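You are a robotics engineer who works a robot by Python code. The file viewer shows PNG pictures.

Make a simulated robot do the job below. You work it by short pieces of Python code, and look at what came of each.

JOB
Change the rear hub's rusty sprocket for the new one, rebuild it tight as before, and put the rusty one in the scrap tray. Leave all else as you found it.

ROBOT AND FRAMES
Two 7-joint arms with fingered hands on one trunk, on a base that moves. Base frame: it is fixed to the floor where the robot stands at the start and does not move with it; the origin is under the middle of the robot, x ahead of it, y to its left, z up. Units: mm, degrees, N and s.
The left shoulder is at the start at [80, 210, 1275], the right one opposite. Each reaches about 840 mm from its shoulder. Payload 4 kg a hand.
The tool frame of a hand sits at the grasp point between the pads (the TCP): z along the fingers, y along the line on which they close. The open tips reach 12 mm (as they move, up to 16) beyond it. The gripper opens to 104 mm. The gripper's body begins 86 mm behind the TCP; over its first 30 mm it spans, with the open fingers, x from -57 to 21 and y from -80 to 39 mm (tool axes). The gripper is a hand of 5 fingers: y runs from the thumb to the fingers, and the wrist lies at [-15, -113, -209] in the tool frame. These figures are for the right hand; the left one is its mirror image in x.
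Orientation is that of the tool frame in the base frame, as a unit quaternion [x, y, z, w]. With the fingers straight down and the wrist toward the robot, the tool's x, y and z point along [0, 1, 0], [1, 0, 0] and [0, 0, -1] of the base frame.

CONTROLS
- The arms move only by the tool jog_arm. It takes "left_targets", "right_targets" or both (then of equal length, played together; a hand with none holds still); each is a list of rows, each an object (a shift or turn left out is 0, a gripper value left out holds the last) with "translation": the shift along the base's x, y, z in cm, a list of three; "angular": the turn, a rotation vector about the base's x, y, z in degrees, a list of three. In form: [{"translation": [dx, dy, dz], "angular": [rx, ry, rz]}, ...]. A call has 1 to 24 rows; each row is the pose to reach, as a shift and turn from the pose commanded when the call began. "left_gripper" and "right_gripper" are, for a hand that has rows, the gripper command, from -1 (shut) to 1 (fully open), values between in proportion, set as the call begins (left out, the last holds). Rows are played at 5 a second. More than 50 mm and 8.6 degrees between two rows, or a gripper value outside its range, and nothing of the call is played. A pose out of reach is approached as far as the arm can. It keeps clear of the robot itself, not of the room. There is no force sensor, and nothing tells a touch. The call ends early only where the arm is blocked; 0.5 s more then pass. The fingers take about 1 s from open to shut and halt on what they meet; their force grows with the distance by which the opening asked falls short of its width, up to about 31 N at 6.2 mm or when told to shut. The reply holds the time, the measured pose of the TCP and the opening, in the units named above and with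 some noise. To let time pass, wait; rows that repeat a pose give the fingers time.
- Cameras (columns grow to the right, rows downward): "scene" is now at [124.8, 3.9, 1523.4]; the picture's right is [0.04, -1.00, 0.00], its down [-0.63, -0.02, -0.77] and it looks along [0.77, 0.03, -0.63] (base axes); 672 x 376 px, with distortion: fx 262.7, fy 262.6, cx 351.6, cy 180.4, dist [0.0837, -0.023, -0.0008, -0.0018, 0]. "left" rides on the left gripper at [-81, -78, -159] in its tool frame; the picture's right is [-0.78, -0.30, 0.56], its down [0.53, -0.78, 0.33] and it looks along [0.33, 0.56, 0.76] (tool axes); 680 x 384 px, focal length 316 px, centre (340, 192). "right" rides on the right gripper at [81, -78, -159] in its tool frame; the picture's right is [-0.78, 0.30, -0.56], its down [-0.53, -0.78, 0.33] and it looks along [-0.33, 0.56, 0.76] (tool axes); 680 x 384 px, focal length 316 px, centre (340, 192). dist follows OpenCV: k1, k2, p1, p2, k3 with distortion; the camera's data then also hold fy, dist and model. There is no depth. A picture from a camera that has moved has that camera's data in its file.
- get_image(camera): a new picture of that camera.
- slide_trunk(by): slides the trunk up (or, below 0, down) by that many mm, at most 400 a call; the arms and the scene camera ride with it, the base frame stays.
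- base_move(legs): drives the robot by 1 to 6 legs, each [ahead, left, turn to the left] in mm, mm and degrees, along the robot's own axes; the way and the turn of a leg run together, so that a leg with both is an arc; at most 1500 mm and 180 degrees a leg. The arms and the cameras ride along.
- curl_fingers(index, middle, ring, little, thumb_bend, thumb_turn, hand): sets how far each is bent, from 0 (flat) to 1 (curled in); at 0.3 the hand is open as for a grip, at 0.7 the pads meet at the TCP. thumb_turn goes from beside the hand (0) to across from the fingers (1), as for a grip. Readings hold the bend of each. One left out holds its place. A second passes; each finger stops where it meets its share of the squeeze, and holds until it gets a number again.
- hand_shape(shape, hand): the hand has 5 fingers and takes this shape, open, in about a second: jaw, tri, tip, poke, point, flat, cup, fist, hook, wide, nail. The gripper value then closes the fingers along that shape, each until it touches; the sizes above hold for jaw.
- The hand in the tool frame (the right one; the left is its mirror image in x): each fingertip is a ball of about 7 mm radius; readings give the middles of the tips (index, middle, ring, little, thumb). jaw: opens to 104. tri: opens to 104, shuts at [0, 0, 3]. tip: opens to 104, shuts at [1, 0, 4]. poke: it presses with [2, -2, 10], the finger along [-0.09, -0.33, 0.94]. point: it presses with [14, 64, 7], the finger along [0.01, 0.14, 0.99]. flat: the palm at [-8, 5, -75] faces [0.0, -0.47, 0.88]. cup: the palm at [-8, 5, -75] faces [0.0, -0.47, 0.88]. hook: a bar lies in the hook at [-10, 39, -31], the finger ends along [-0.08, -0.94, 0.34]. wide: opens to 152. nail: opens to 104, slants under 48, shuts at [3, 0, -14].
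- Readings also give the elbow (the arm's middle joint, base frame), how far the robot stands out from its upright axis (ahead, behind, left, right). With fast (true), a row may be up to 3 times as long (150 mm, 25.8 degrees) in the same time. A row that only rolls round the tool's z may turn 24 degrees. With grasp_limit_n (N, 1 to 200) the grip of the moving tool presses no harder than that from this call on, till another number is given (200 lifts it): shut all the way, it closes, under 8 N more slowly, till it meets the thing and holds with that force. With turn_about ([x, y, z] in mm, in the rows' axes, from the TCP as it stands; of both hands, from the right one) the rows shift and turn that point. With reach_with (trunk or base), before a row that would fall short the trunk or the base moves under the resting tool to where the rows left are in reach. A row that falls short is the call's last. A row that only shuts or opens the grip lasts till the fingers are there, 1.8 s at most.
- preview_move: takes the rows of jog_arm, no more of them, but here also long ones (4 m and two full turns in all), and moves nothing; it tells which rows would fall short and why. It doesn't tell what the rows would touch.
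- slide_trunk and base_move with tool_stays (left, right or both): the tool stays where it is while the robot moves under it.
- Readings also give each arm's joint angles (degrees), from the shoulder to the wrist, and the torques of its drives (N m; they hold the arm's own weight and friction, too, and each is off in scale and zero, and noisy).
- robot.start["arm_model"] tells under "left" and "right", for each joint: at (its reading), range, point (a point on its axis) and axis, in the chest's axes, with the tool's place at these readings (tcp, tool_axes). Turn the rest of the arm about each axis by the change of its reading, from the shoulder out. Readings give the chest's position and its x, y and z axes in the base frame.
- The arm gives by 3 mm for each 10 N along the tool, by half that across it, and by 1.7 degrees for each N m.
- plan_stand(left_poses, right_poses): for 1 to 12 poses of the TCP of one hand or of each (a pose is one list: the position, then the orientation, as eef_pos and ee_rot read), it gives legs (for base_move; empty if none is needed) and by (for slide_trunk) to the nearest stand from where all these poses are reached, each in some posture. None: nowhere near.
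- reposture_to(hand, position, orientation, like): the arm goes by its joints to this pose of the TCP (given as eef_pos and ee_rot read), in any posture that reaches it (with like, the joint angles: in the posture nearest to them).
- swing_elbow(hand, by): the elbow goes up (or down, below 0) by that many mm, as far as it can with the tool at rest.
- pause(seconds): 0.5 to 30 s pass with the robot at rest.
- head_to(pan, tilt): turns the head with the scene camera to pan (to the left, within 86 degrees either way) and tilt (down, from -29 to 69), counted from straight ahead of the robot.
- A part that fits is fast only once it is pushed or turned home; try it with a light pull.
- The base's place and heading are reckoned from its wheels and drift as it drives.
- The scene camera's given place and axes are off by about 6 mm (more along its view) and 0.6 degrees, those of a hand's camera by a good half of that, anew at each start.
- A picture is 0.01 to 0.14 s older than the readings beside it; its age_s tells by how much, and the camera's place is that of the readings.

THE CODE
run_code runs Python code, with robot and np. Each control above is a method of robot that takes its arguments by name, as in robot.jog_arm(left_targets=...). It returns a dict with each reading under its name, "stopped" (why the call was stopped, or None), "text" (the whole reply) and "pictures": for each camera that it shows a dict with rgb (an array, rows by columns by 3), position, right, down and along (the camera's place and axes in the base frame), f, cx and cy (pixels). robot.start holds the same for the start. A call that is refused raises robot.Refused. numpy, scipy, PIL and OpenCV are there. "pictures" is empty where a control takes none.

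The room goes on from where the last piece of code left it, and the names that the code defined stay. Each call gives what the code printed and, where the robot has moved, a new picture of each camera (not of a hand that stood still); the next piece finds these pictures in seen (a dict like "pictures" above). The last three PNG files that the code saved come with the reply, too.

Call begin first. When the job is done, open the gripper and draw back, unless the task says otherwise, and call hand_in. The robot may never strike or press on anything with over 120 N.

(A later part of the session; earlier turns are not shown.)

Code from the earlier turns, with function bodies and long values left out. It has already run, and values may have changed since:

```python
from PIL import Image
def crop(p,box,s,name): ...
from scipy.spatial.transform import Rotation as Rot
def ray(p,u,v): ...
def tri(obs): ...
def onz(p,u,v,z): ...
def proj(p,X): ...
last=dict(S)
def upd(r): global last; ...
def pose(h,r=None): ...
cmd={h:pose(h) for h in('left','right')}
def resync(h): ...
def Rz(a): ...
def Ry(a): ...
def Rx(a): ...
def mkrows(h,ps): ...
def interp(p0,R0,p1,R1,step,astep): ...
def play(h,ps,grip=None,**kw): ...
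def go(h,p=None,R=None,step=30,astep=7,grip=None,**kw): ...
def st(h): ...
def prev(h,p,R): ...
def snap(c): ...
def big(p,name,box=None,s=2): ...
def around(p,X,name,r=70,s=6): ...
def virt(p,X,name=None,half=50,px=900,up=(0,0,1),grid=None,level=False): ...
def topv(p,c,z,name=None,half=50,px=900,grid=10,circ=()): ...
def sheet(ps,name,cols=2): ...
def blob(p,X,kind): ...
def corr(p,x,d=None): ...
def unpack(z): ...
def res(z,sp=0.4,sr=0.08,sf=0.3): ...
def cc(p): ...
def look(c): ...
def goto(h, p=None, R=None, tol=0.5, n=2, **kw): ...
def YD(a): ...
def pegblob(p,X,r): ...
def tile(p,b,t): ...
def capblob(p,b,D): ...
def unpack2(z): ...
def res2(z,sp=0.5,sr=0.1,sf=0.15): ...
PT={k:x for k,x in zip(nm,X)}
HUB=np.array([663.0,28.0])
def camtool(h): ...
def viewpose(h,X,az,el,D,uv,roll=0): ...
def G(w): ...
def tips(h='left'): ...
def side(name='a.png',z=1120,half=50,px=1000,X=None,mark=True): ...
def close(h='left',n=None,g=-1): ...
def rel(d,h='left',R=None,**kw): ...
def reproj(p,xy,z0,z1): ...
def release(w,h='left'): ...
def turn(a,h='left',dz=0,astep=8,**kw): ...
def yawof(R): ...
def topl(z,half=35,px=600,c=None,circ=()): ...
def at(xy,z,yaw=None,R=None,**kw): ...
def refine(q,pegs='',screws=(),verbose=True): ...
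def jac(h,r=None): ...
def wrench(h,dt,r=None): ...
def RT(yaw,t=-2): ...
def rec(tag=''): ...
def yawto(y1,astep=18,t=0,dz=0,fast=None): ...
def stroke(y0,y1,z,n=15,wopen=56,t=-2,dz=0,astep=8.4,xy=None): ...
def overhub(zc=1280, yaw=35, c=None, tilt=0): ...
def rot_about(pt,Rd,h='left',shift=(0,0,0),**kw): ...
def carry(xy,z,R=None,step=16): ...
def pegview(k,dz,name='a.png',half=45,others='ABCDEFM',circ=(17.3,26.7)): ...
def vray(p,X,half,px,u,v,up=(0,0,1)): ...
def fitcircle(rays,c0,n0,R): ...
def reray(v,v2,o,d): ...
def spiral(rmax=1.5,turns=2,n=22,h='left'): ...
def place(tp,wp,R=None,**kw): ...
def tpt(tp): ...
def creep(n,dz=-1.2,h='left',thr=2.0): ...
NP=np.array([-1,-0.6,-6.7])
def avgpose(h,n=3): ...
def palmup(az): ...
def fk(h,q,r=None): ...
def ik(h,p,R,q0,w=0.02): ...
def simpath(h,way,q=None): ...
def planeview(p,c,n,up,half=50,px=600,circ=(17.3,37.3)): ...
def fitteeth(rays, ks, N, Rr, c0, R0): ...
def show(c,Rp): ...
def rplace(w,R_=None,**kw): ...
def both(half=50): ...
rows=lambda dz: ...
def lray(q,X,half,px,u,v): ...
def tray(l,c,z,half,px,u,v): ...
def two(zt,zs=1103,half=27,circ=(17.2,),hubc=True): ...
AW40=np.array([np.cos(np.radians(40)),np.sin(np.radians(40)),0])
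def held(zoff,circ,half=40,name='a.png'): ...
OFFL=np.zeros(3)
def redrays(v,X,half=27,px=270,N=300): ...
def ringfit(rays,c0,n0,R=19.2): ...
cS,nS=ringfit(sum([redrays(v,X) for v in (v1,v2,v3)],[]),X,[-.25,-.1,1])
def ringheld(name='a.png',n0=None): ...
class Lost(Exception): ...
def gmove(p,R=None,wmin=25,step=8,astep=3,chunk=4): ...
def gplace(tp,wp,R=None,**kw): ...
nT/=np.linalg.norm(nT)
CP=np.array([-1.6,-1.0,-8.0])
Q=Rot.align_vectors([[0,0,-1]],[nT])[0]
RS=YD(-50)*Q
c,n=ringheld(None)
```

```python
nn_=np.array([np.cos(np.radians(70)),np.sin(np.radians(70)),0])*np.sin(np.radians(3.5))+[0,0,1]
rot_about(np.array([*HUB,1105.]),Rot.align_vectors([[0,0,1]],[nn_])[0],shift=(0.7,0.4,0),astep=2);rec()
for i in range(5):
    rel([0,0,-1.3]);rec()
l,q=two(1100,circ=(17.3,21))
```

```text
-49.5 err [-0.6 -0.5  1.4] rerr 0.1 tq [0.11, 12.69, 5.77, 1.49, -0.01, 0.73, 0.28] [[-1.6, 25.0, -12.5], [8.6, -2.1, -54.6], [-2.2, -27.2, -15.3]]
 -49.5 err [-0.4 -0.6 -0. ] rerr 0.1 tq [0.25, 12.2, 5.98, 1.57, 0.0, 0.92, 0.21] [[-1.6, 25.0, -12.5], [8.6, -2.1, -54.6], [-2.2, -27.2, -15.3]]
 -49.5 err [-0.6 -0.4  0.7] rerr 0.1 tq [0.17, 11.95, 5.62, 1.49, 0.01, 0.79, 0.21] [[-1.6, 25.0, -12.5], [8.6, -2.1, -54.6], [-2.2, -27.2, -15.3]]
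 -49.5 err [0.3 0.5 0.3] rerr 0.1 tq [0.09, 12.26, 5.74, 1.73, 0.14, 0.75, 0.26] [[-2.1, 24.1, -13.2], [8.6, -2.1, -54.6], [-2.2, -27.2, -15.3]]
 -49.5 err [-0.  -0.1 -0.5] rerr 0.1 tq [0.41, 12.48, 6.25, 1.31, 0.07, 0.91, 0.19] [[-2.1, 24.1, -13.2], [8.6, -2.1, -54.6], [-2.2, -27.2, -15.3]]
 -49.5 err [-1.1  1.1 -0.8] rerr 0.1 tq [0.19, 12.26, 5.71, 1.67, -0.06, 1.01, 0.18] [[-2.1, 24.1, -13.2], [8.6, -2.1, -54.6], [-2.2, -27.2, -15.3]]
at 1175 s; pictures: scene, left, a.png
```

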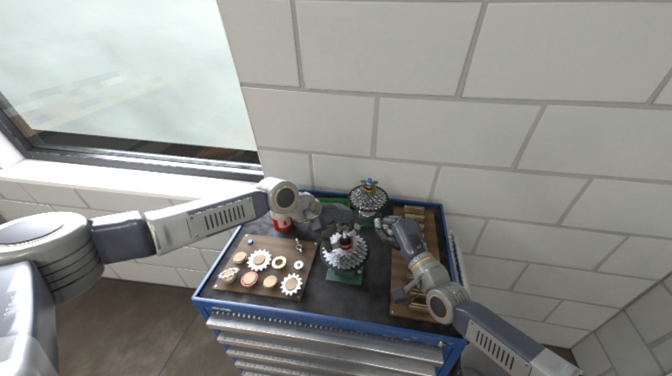

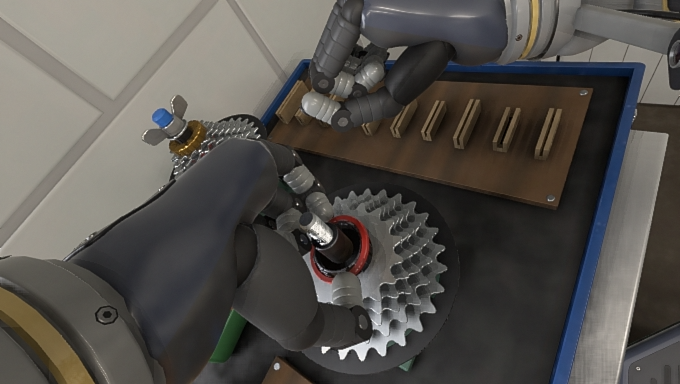

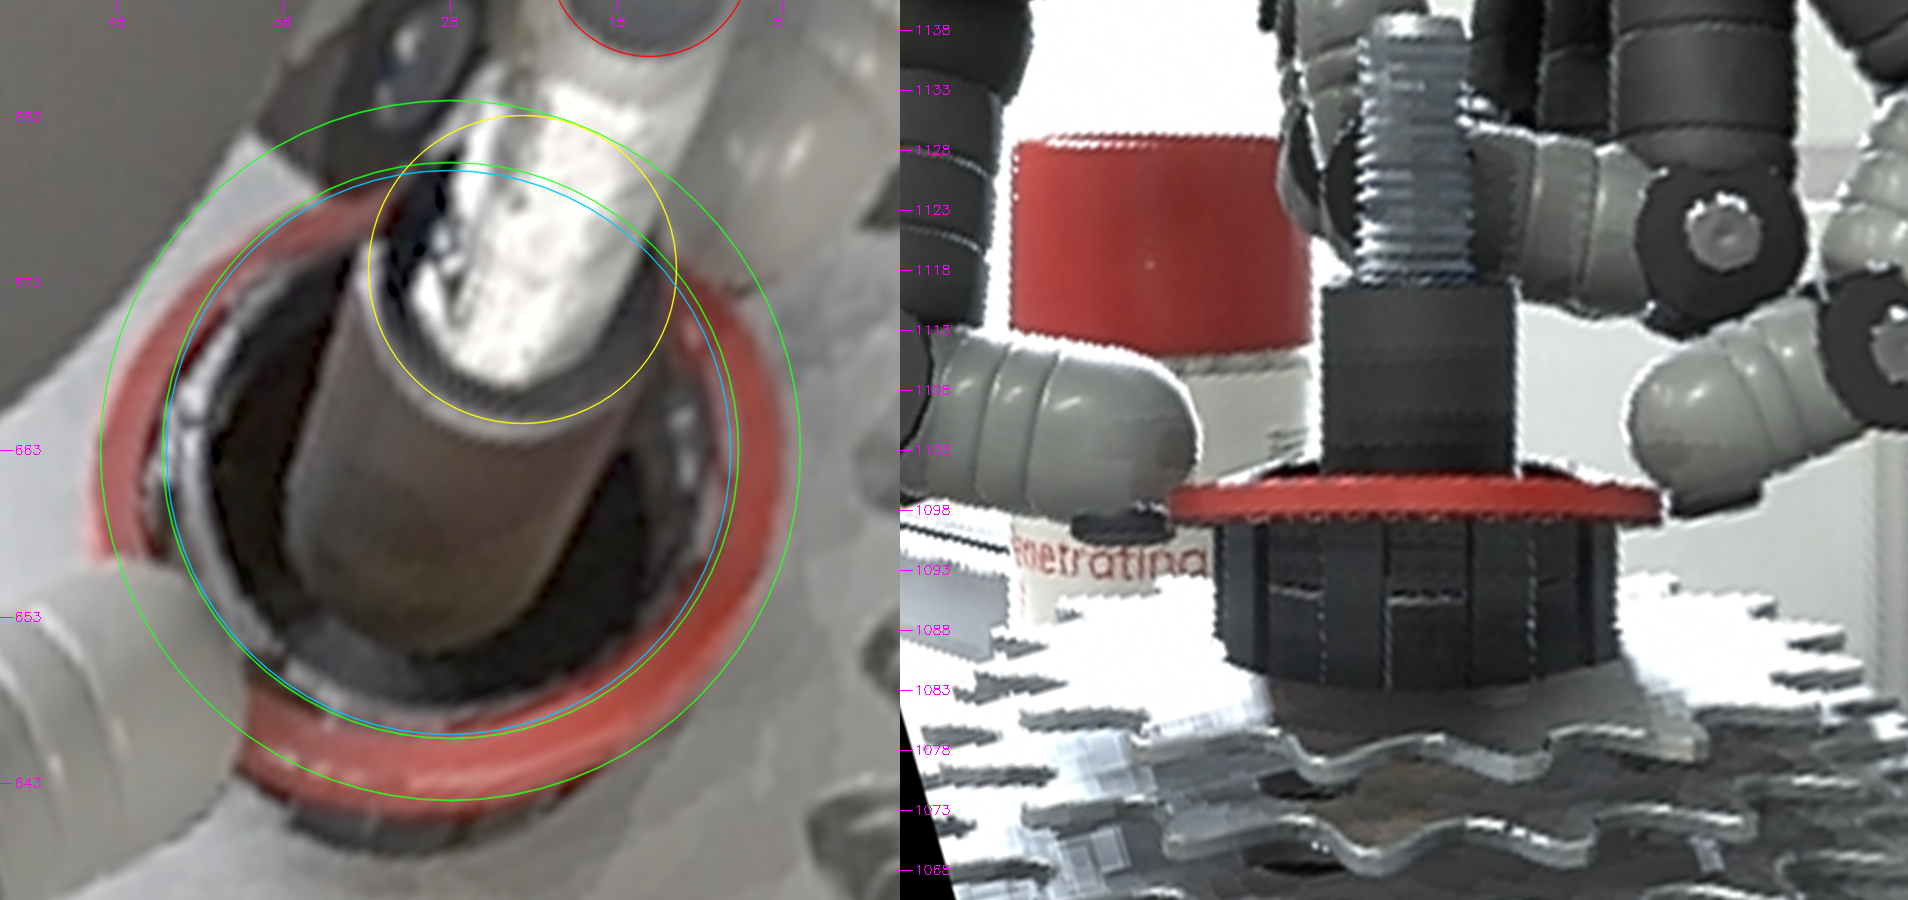

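```python
rel(-1.2*AW40);rec()
rel([0,0,-1.2]);rec()
l,q=two(1099,circ=(17.3,21))
```

```text
-49.5 err [-1.4 -0.4 -0.1] rerr 0.1 tq [-0.33, 12.33, 5.47, 3.02, 0.28, 0.79, 0.33] [[-2.1, 24.1, -13.2], [8.6, -2.1, -54.6], [-0.2, -27.3, -15.9]]
 -49.5 err [-1.   0.3 -0.5] rerr 0.1 tq [-0.14, 11.55, 5.98, 2.41, 0.36, 0.65, 0.23] [[-2.1, 24.1, -13.2], [8.6, -2.1, -54.6], [-0.5, -26.9, -15.5]]
at 1176 s; pictures: scene, a.png
```

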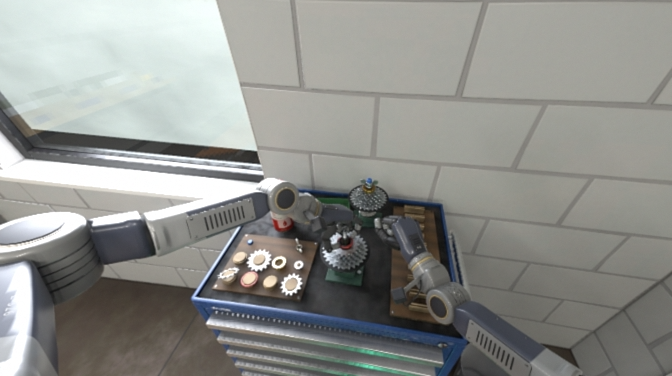

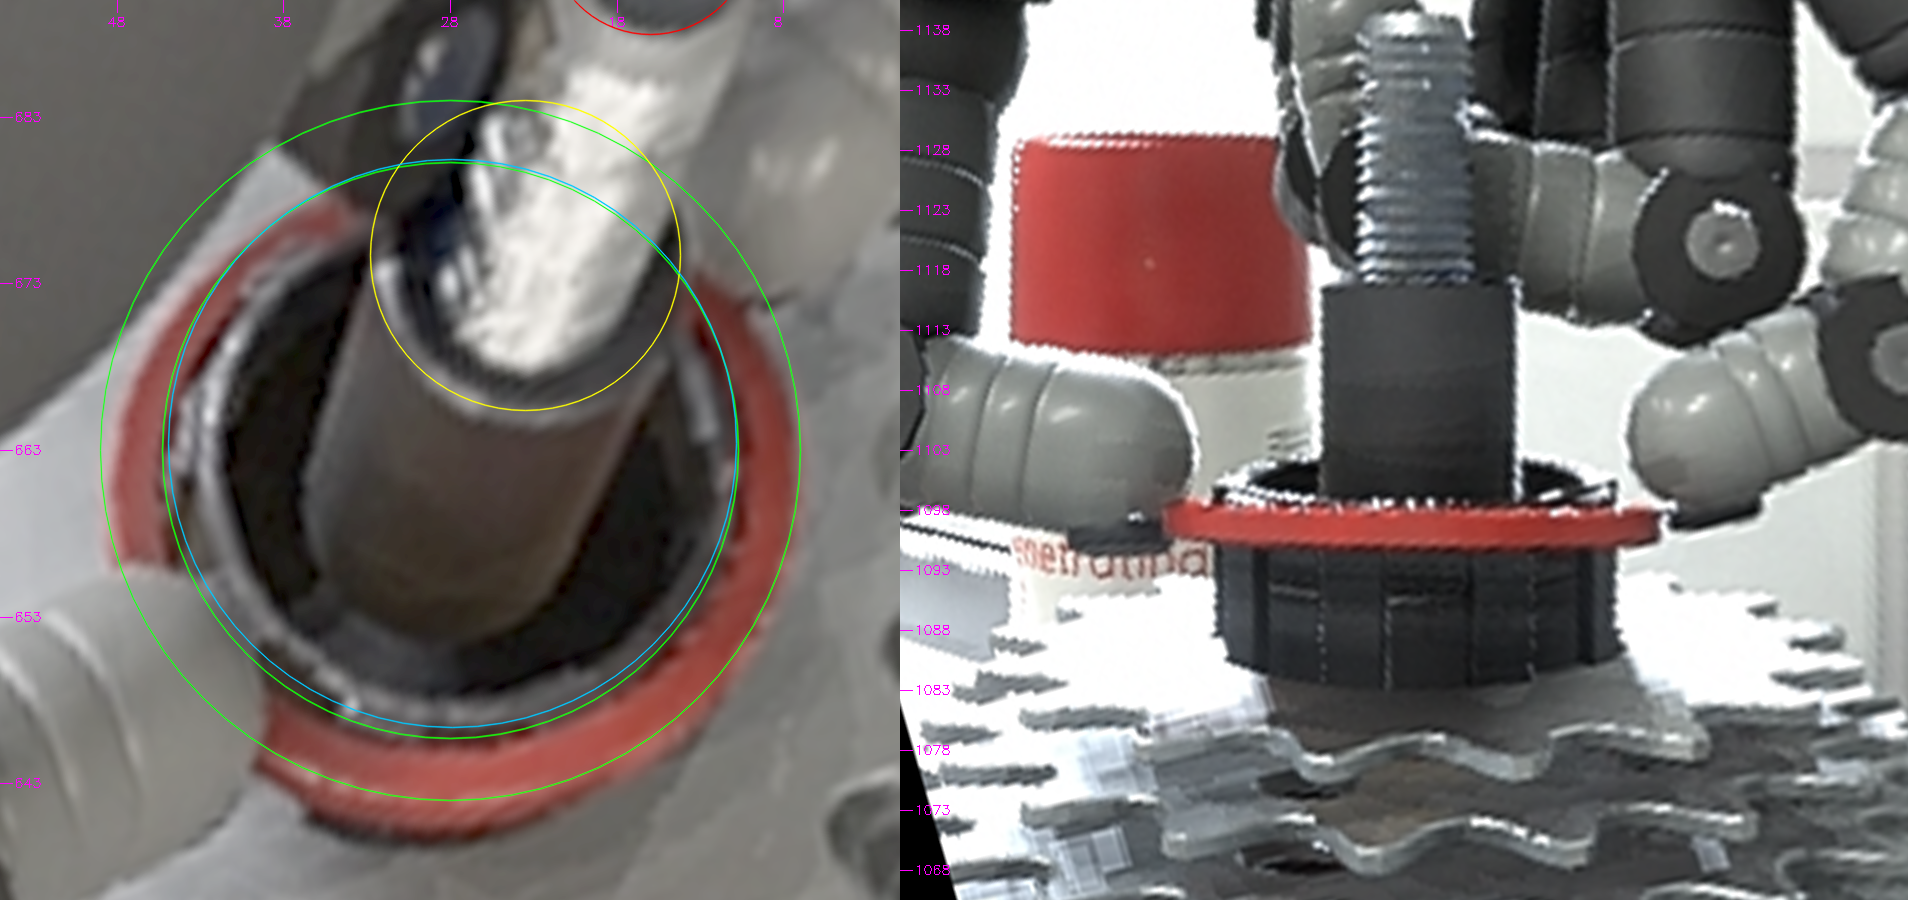

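```python
rel(0.7*AW40+[0,0,-1.2]);rec()
for i in range(3):
    rel([0,0,-1.5]);rec()
release(50);rec()
l,q=two(1089,circ=(17.3,21))
```

```text
-49.5 err [-1.4 -0.7 -0.6] rerr -0.0 tq [-0.18, 11.66, 5.23, 1.76, 0.11, 0.82, 0.24] [[-2.1, 24.1, -13.2], [8.6, -2.1, -54.6], [-1.7, -27.3, -15.2]]
 -49.5 err [-0.6  0.2 -0.3] rerr -0.0 tq [0.23, 11.95, 5.7, 2.6, 0.13, 0.78, 0.31] [[-2.1, 24.1, -13.2], [8.6, -2.1, -54.6], [-1.7, -27.3, -15.2]]
 -49.5 err [0.2 0.2 0.9] rerr -0.0 tq [0.02, 11.79, 5.5, 2.04, 0.07, 0.85, 0.22] [[-2.1, 24.1, -13.2], [8.6, -2.1, -54.6], [-1.7, -27.3, -15.2]]
 -49.5 err [-0.6 -1.5  0.2] rerr -0.0 tq [0.3, 12.15, 5.42, 1.6, -0.03, 0.95, 0.19] [[-2.1, 24.1, -13.2], [8.6, -2.1, -54.6], [-1.7, -27.3, -15.2]]
 -49.5 err [ 1.  -1.   2.2] rerr -0.0 tq [0.1, 12.14, 4.62, 2.0, -0.01, 0.45, 0.21] [[-1.1, 32.4, -12.2], [9.6, -4.6, -47.3], [-1.6, -32.4, -13.4]]
at 1179 s; pictures: scene, left, a.png
```

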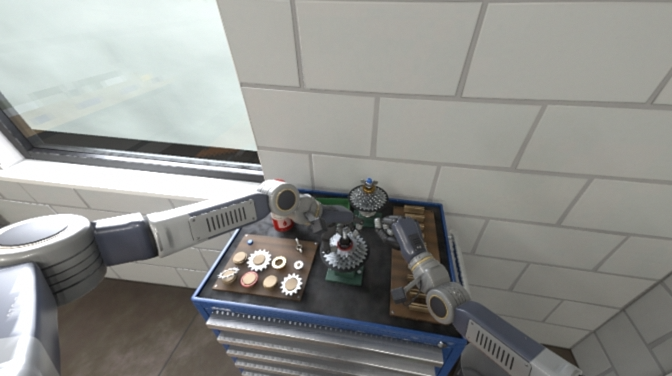

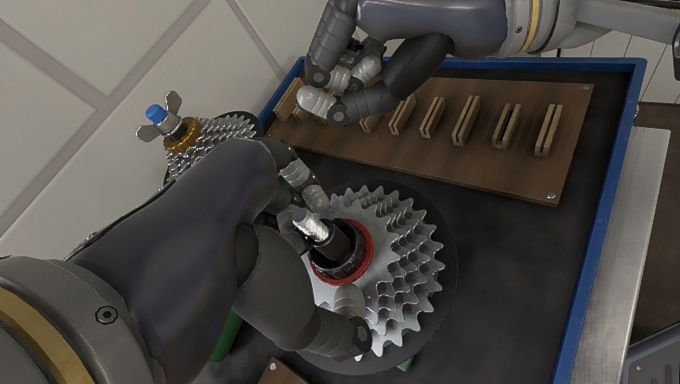

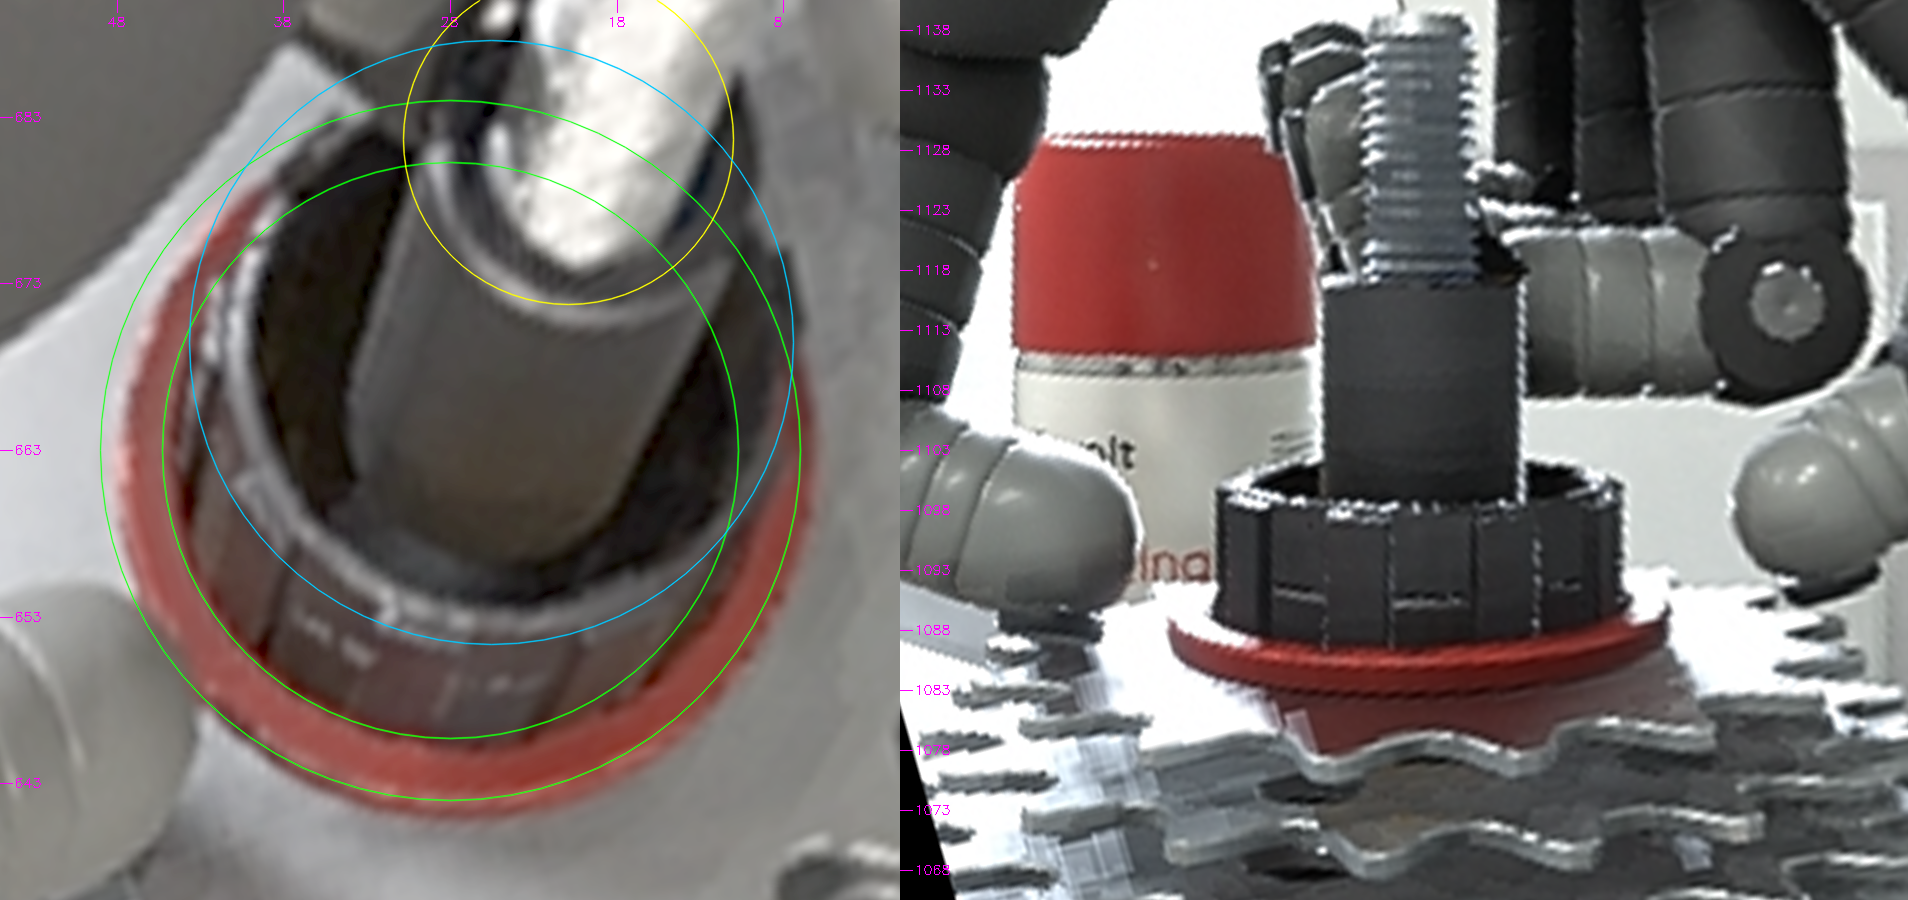

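```python
rel(1.5*AW40+[0,0,5],step=3);rel([0,0,25],step=6);rel([0,0,55],step=15)
q,im=side('b.png',z=1100,half=45,px=900,mark=False)
at((665,120),1180,R=YD(-45),step=25)
upd(robot.hand_shape(shape='tri',hand='left'))
at((672,262),1120,step=25,grip=G(58));at((670,280),1040,step=20);rec()
B=np.array(PT['B'])
v1=look('left')
at((683,276),1015,R=YD(-40),step=15);v2=look('left')
Image.fromarray(np.hstack([topv(v,B[:2],980,half=50,px=900,circ=(17.2,32.5)) for v in (v1,v2)])).save('a.png')
```

```text
-45.0 err [-0.5  1.  -0.4] rerr 0.2 tq [0.51, 12.69, 5.65, 2.33, 0.08, 0.7, 0.24] [[-9.0, 35.5, 3.9], [8.6, 36.5, 4.3], [0.0, -37.0, 3.0]]
at 1189 s; pictures: scene, left, b.png, a.png
```

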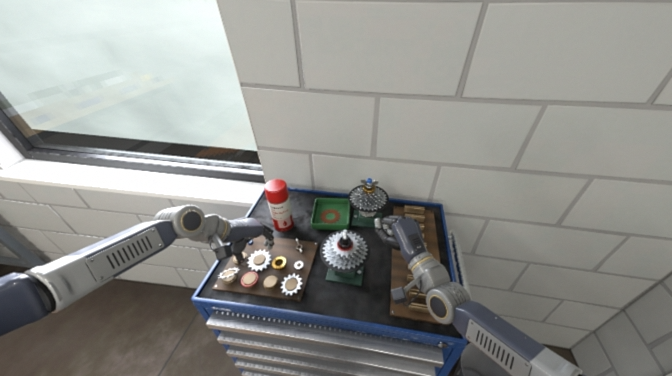

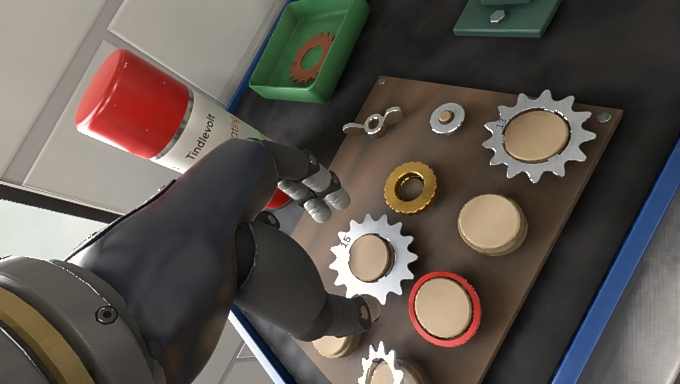

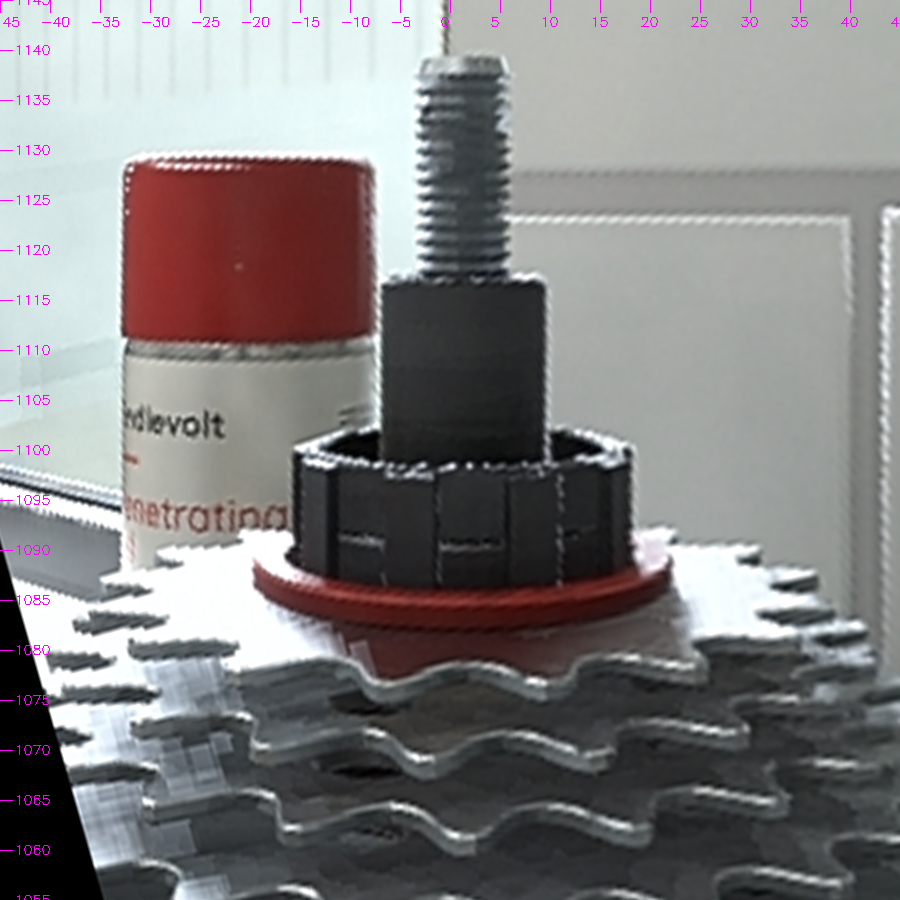

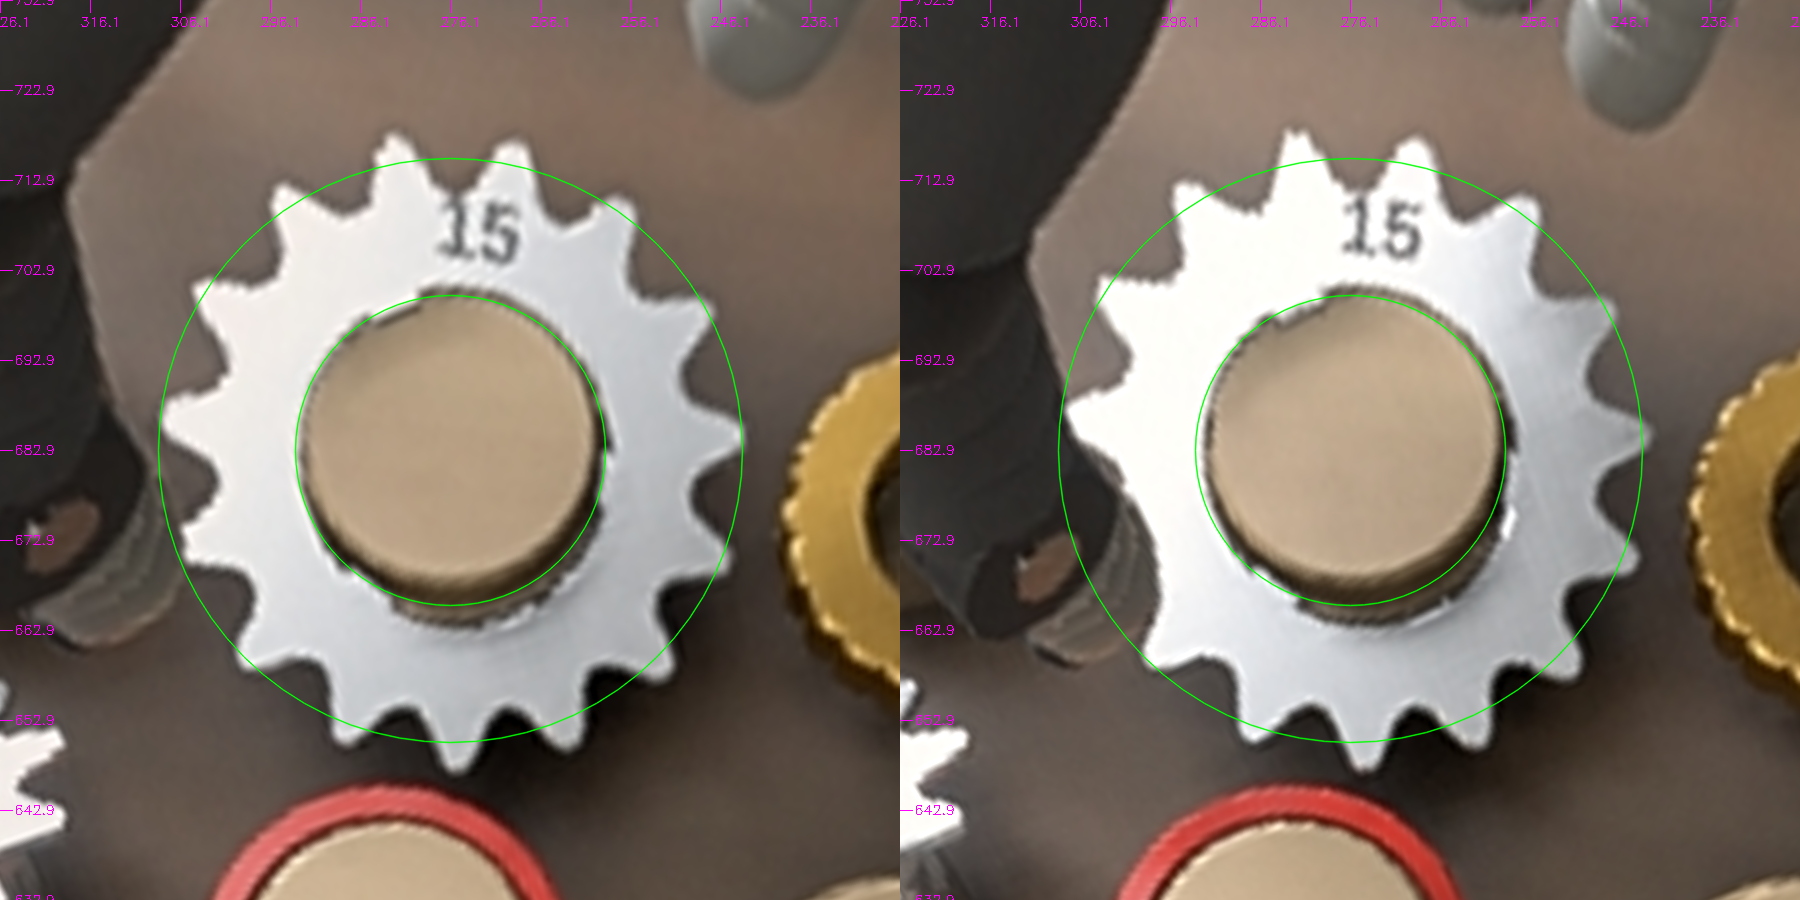

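```python
t1=[(513,142),(393,133),(280,185),(195,290),(162,415),(183,553),(243,668),(342,745),(458,774),(573,750),(668,678),(731,567),(746,437),(712,306),(624,200)]
t2=[(1415,139),(1296,130),(1182,183),(1099,283),(1067,409),(1147,666),(1248,741),(1366,772),(1480,746),(1576,674),(1638,564),(1652,435),(1614,305),(1530,198)]
k2=[0,1,2,3,4,6,7,8,9,10,11,12,13,14]
r1=[tray(v1,B[:2],980,50,900,u,v) for u,v in t1];r2=[tray(v2,B[:2],980,50,900,u-900,v) for u,v in t2]
for Rr in (32.5,33):
  for r_,k_ in ((r1,range(15)),(r2,k2),(r1+r2,list(range(15))+k2)):
    c,Rp=fitteeth(r_,list(k_),15,Rr,B,Rz(-11)*Ry(-9));show(c,Rp)
l2,d=refine(v2,'BDEF',());print(pose('left')[0],cmd['left'][0])
Image.fromarray(planeview(v2,c,Rp.apply([0,0,1]),[1,0,0],half=40,px=900,circ=(17.2,33))).save('a.png')
```

```text
rms 0.3
c [681.1 275.3 981. ] tilt 12.7 downhill az -151 tooth0 az -11.5
rms 0.31
c [681.6 274.8 980.7] tilt 12.1 downhill az -152 tooth0 az -11.9
rms 0.45
c [681.7 275.1 980.2] tilt 12.7 downhill az -154 tooth0 az -11.8
rms 0.31
c [683.1 275.3 977.7] tilt 12.7 downhill az -151 tooth0 az -11.5
rms 0.31
c [683.4 274.9 977.7] tilt 12.1 downhill az -152 tooth0 az -11.9
rms 0.4
c [683.5 275.1 977.2] tilt 12.6 downhill az -153 tooth0 az -11.7
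refine ['B', 'D', 'E', 'F'] [ 0.15  0.42  0.43 -0.1   0.16  0.11] rms 1.07
[ 680.9  278.3 1015. ] [ 683.  276. 1015.]
at 1189 s; pictures: a.png
```

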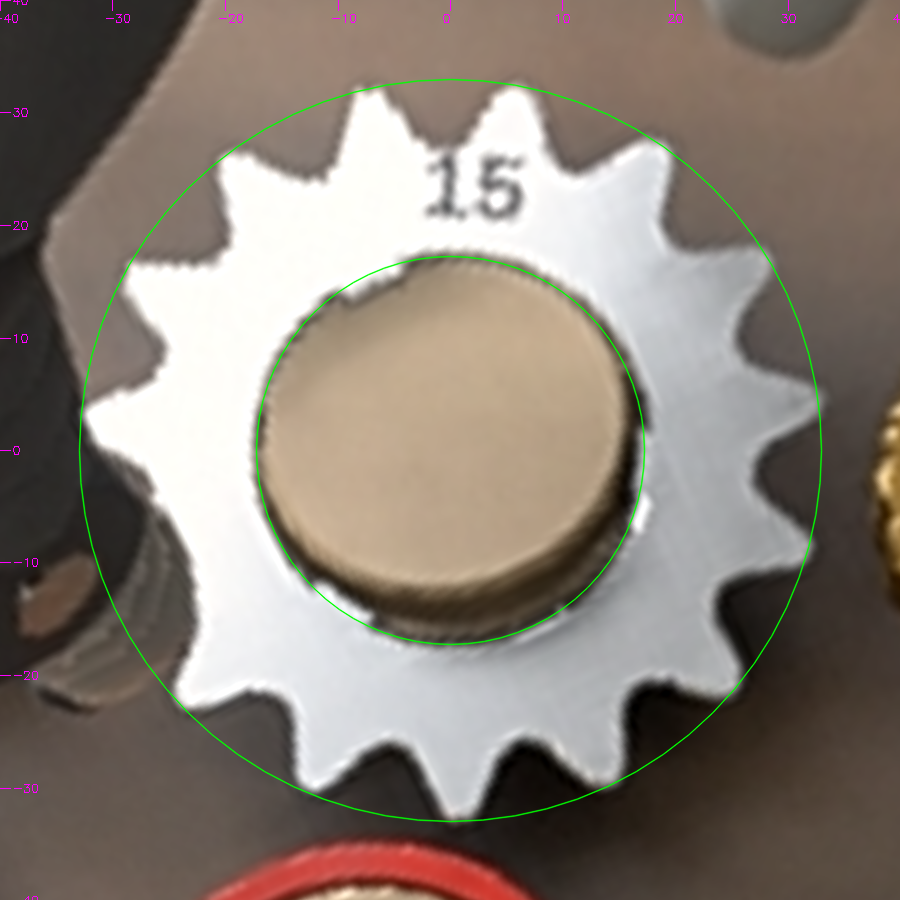

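```python
def tiltR(deg,az):
    a=np.radians(az);n=np.array([np.cos(a)*np.sin(np.radians(deg)),np.sin(a)*np.sin(np.radians(deg)),np.cos(np.radians(deg))])
    return Rot.align_vectors([n],[[0,0,1]])[0],n
Tt,n15=tiltR(11,207);R15=Tt*YD(-47.5);c15=np.array([681.9,275.0,980.4])
gmove(c15+n15*25,R15,wmin=0,step=8);gmove(c15+n15*12,wmin=0,step=4);rec()
def inhand(zoff=10.5,circ=(17.2,32.5),name='a.png',half=45):
    l=look('left');p,R=pose('left');c=p+R.apply([0,0,zoff])
    a=planeview(l,c,R.apply([0,0,-1]),R.apply([0,1,0]),half=half,px=900,circ=circ)
    if name: Image.fromarray(np.hstack([a,virt(l,c,half=half,px=900)])).save(name)
    print('plane centre',c.round(1));return l,c
l,c=inhand(12)
```

```text
-47.8 err [-1.5  1.   0.7] rerr 0.1 tq [-0.47, 11.64, 5.12, 2.94, -0.05, 0.95, 0.34] [[-9.0, 35.5, 3.9], [8.6, 36.5, 4.3], [0.0, -37.0, 3.0]]
plane centre [680.5 276.  981.1]
at 1192 s; pictures: scene, left, a.png
```

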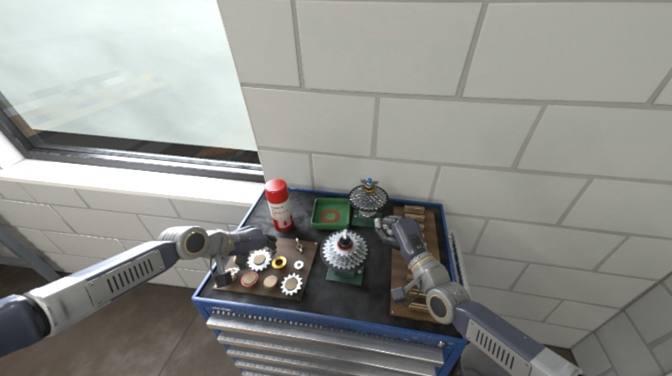

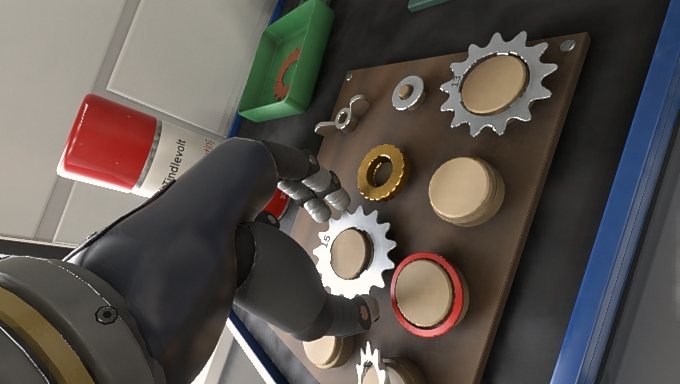

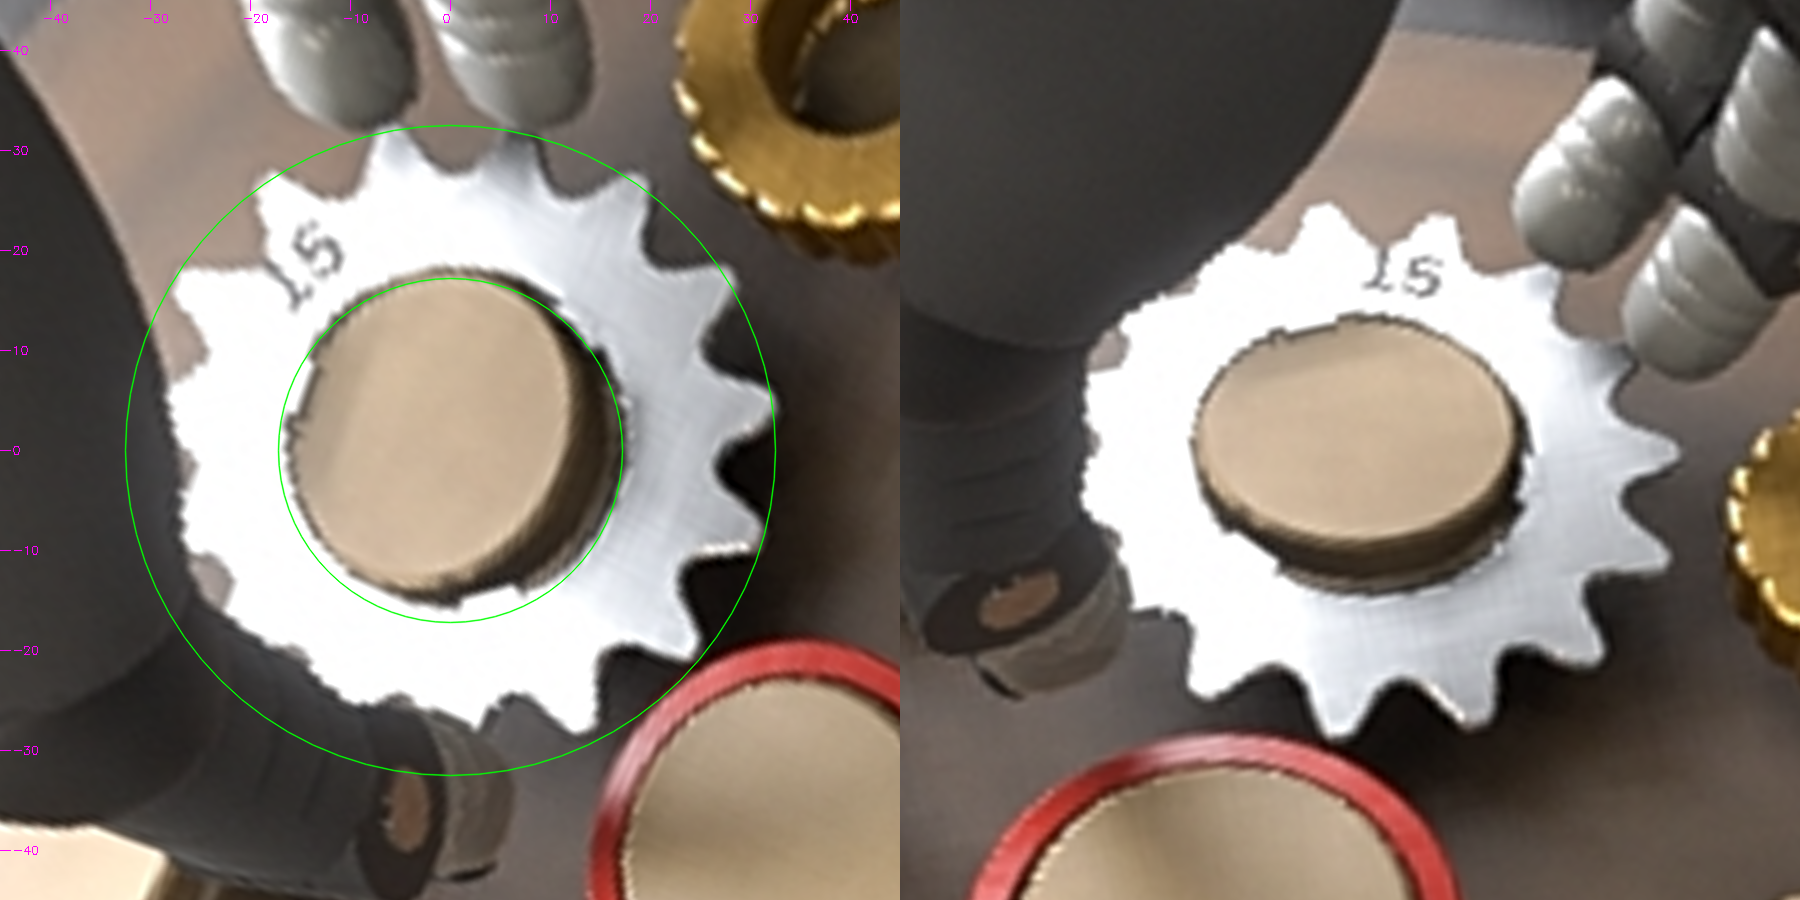

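```python
Rc=cmd['left'][1]
rel(Rc.apply([-0.4,1.0,2.0]));rec();rel(Rc.apply([0,0,2.2]));rec()
inhand(8.8,name='b.png')
close('left',10);rec()
inhand(10.5,name='c.png')
gmove(cmd['left'][0]-OFFL+n15*5,wmin=40,step=1.7);gmove(cmd['left'][0]-OFFL+[0,0,7],wmin=40,step=2.5);rec()
l,c=inhand(10.5)
```

```text
-47.8 err [-0.7  0.6 -0.9] rerr 0.1 tq [0.27, 11.45, 5.39, 2.68, 0.04, 0.76, 0.26] [[-9.0, 35.5, 3.9], [8.6, 36.5, 4.3], [0.0, -37.0, 3.0]]
 -47.8 err [-0.2  1.   0.6] rerr 0.1 tq [0.55, 10.56, 5.1, 1.96, -0.02, 0.61, 0.25] [[-9.0, 35.5, 3.9], [8.6, 36.5, 4.3], [0.0, -37.0, 3.0]]
plane centre [682.4 275.  980. ]
closed w 47.1 tips [[-7.7, 29.9, 4.0], [9.1, 32.3, 3.7]] [0.1, -30.3, 3.2]
 -47.8 err [-0.2 -0.9  2.8] rerr 0.1 tq [0.12, 9.71, 3.87, 1.49, -0.22, 0.4, 0.15] [[-7.7, 29.9, 4.0], [9.1, 32.3, 3.7], [0.1, -30.3, 3.2]]
plane centre [682.7 273.3 980.5]
 -47.8 err [-1.6  0.  -0.2] rerr 0.1 tq [0.64, 11.82, 5.55, 3.07, 0.06, 0.8, 0.28] [[-9.5, 29.1, 4.1], [8.4, 32.7, 3.2], [-0.3, -30.1, 3.2]]
plane centre [680.3 273.8 989.4]
at 1197 s; pictures: scene, left, b.png, c.png, a.png
```

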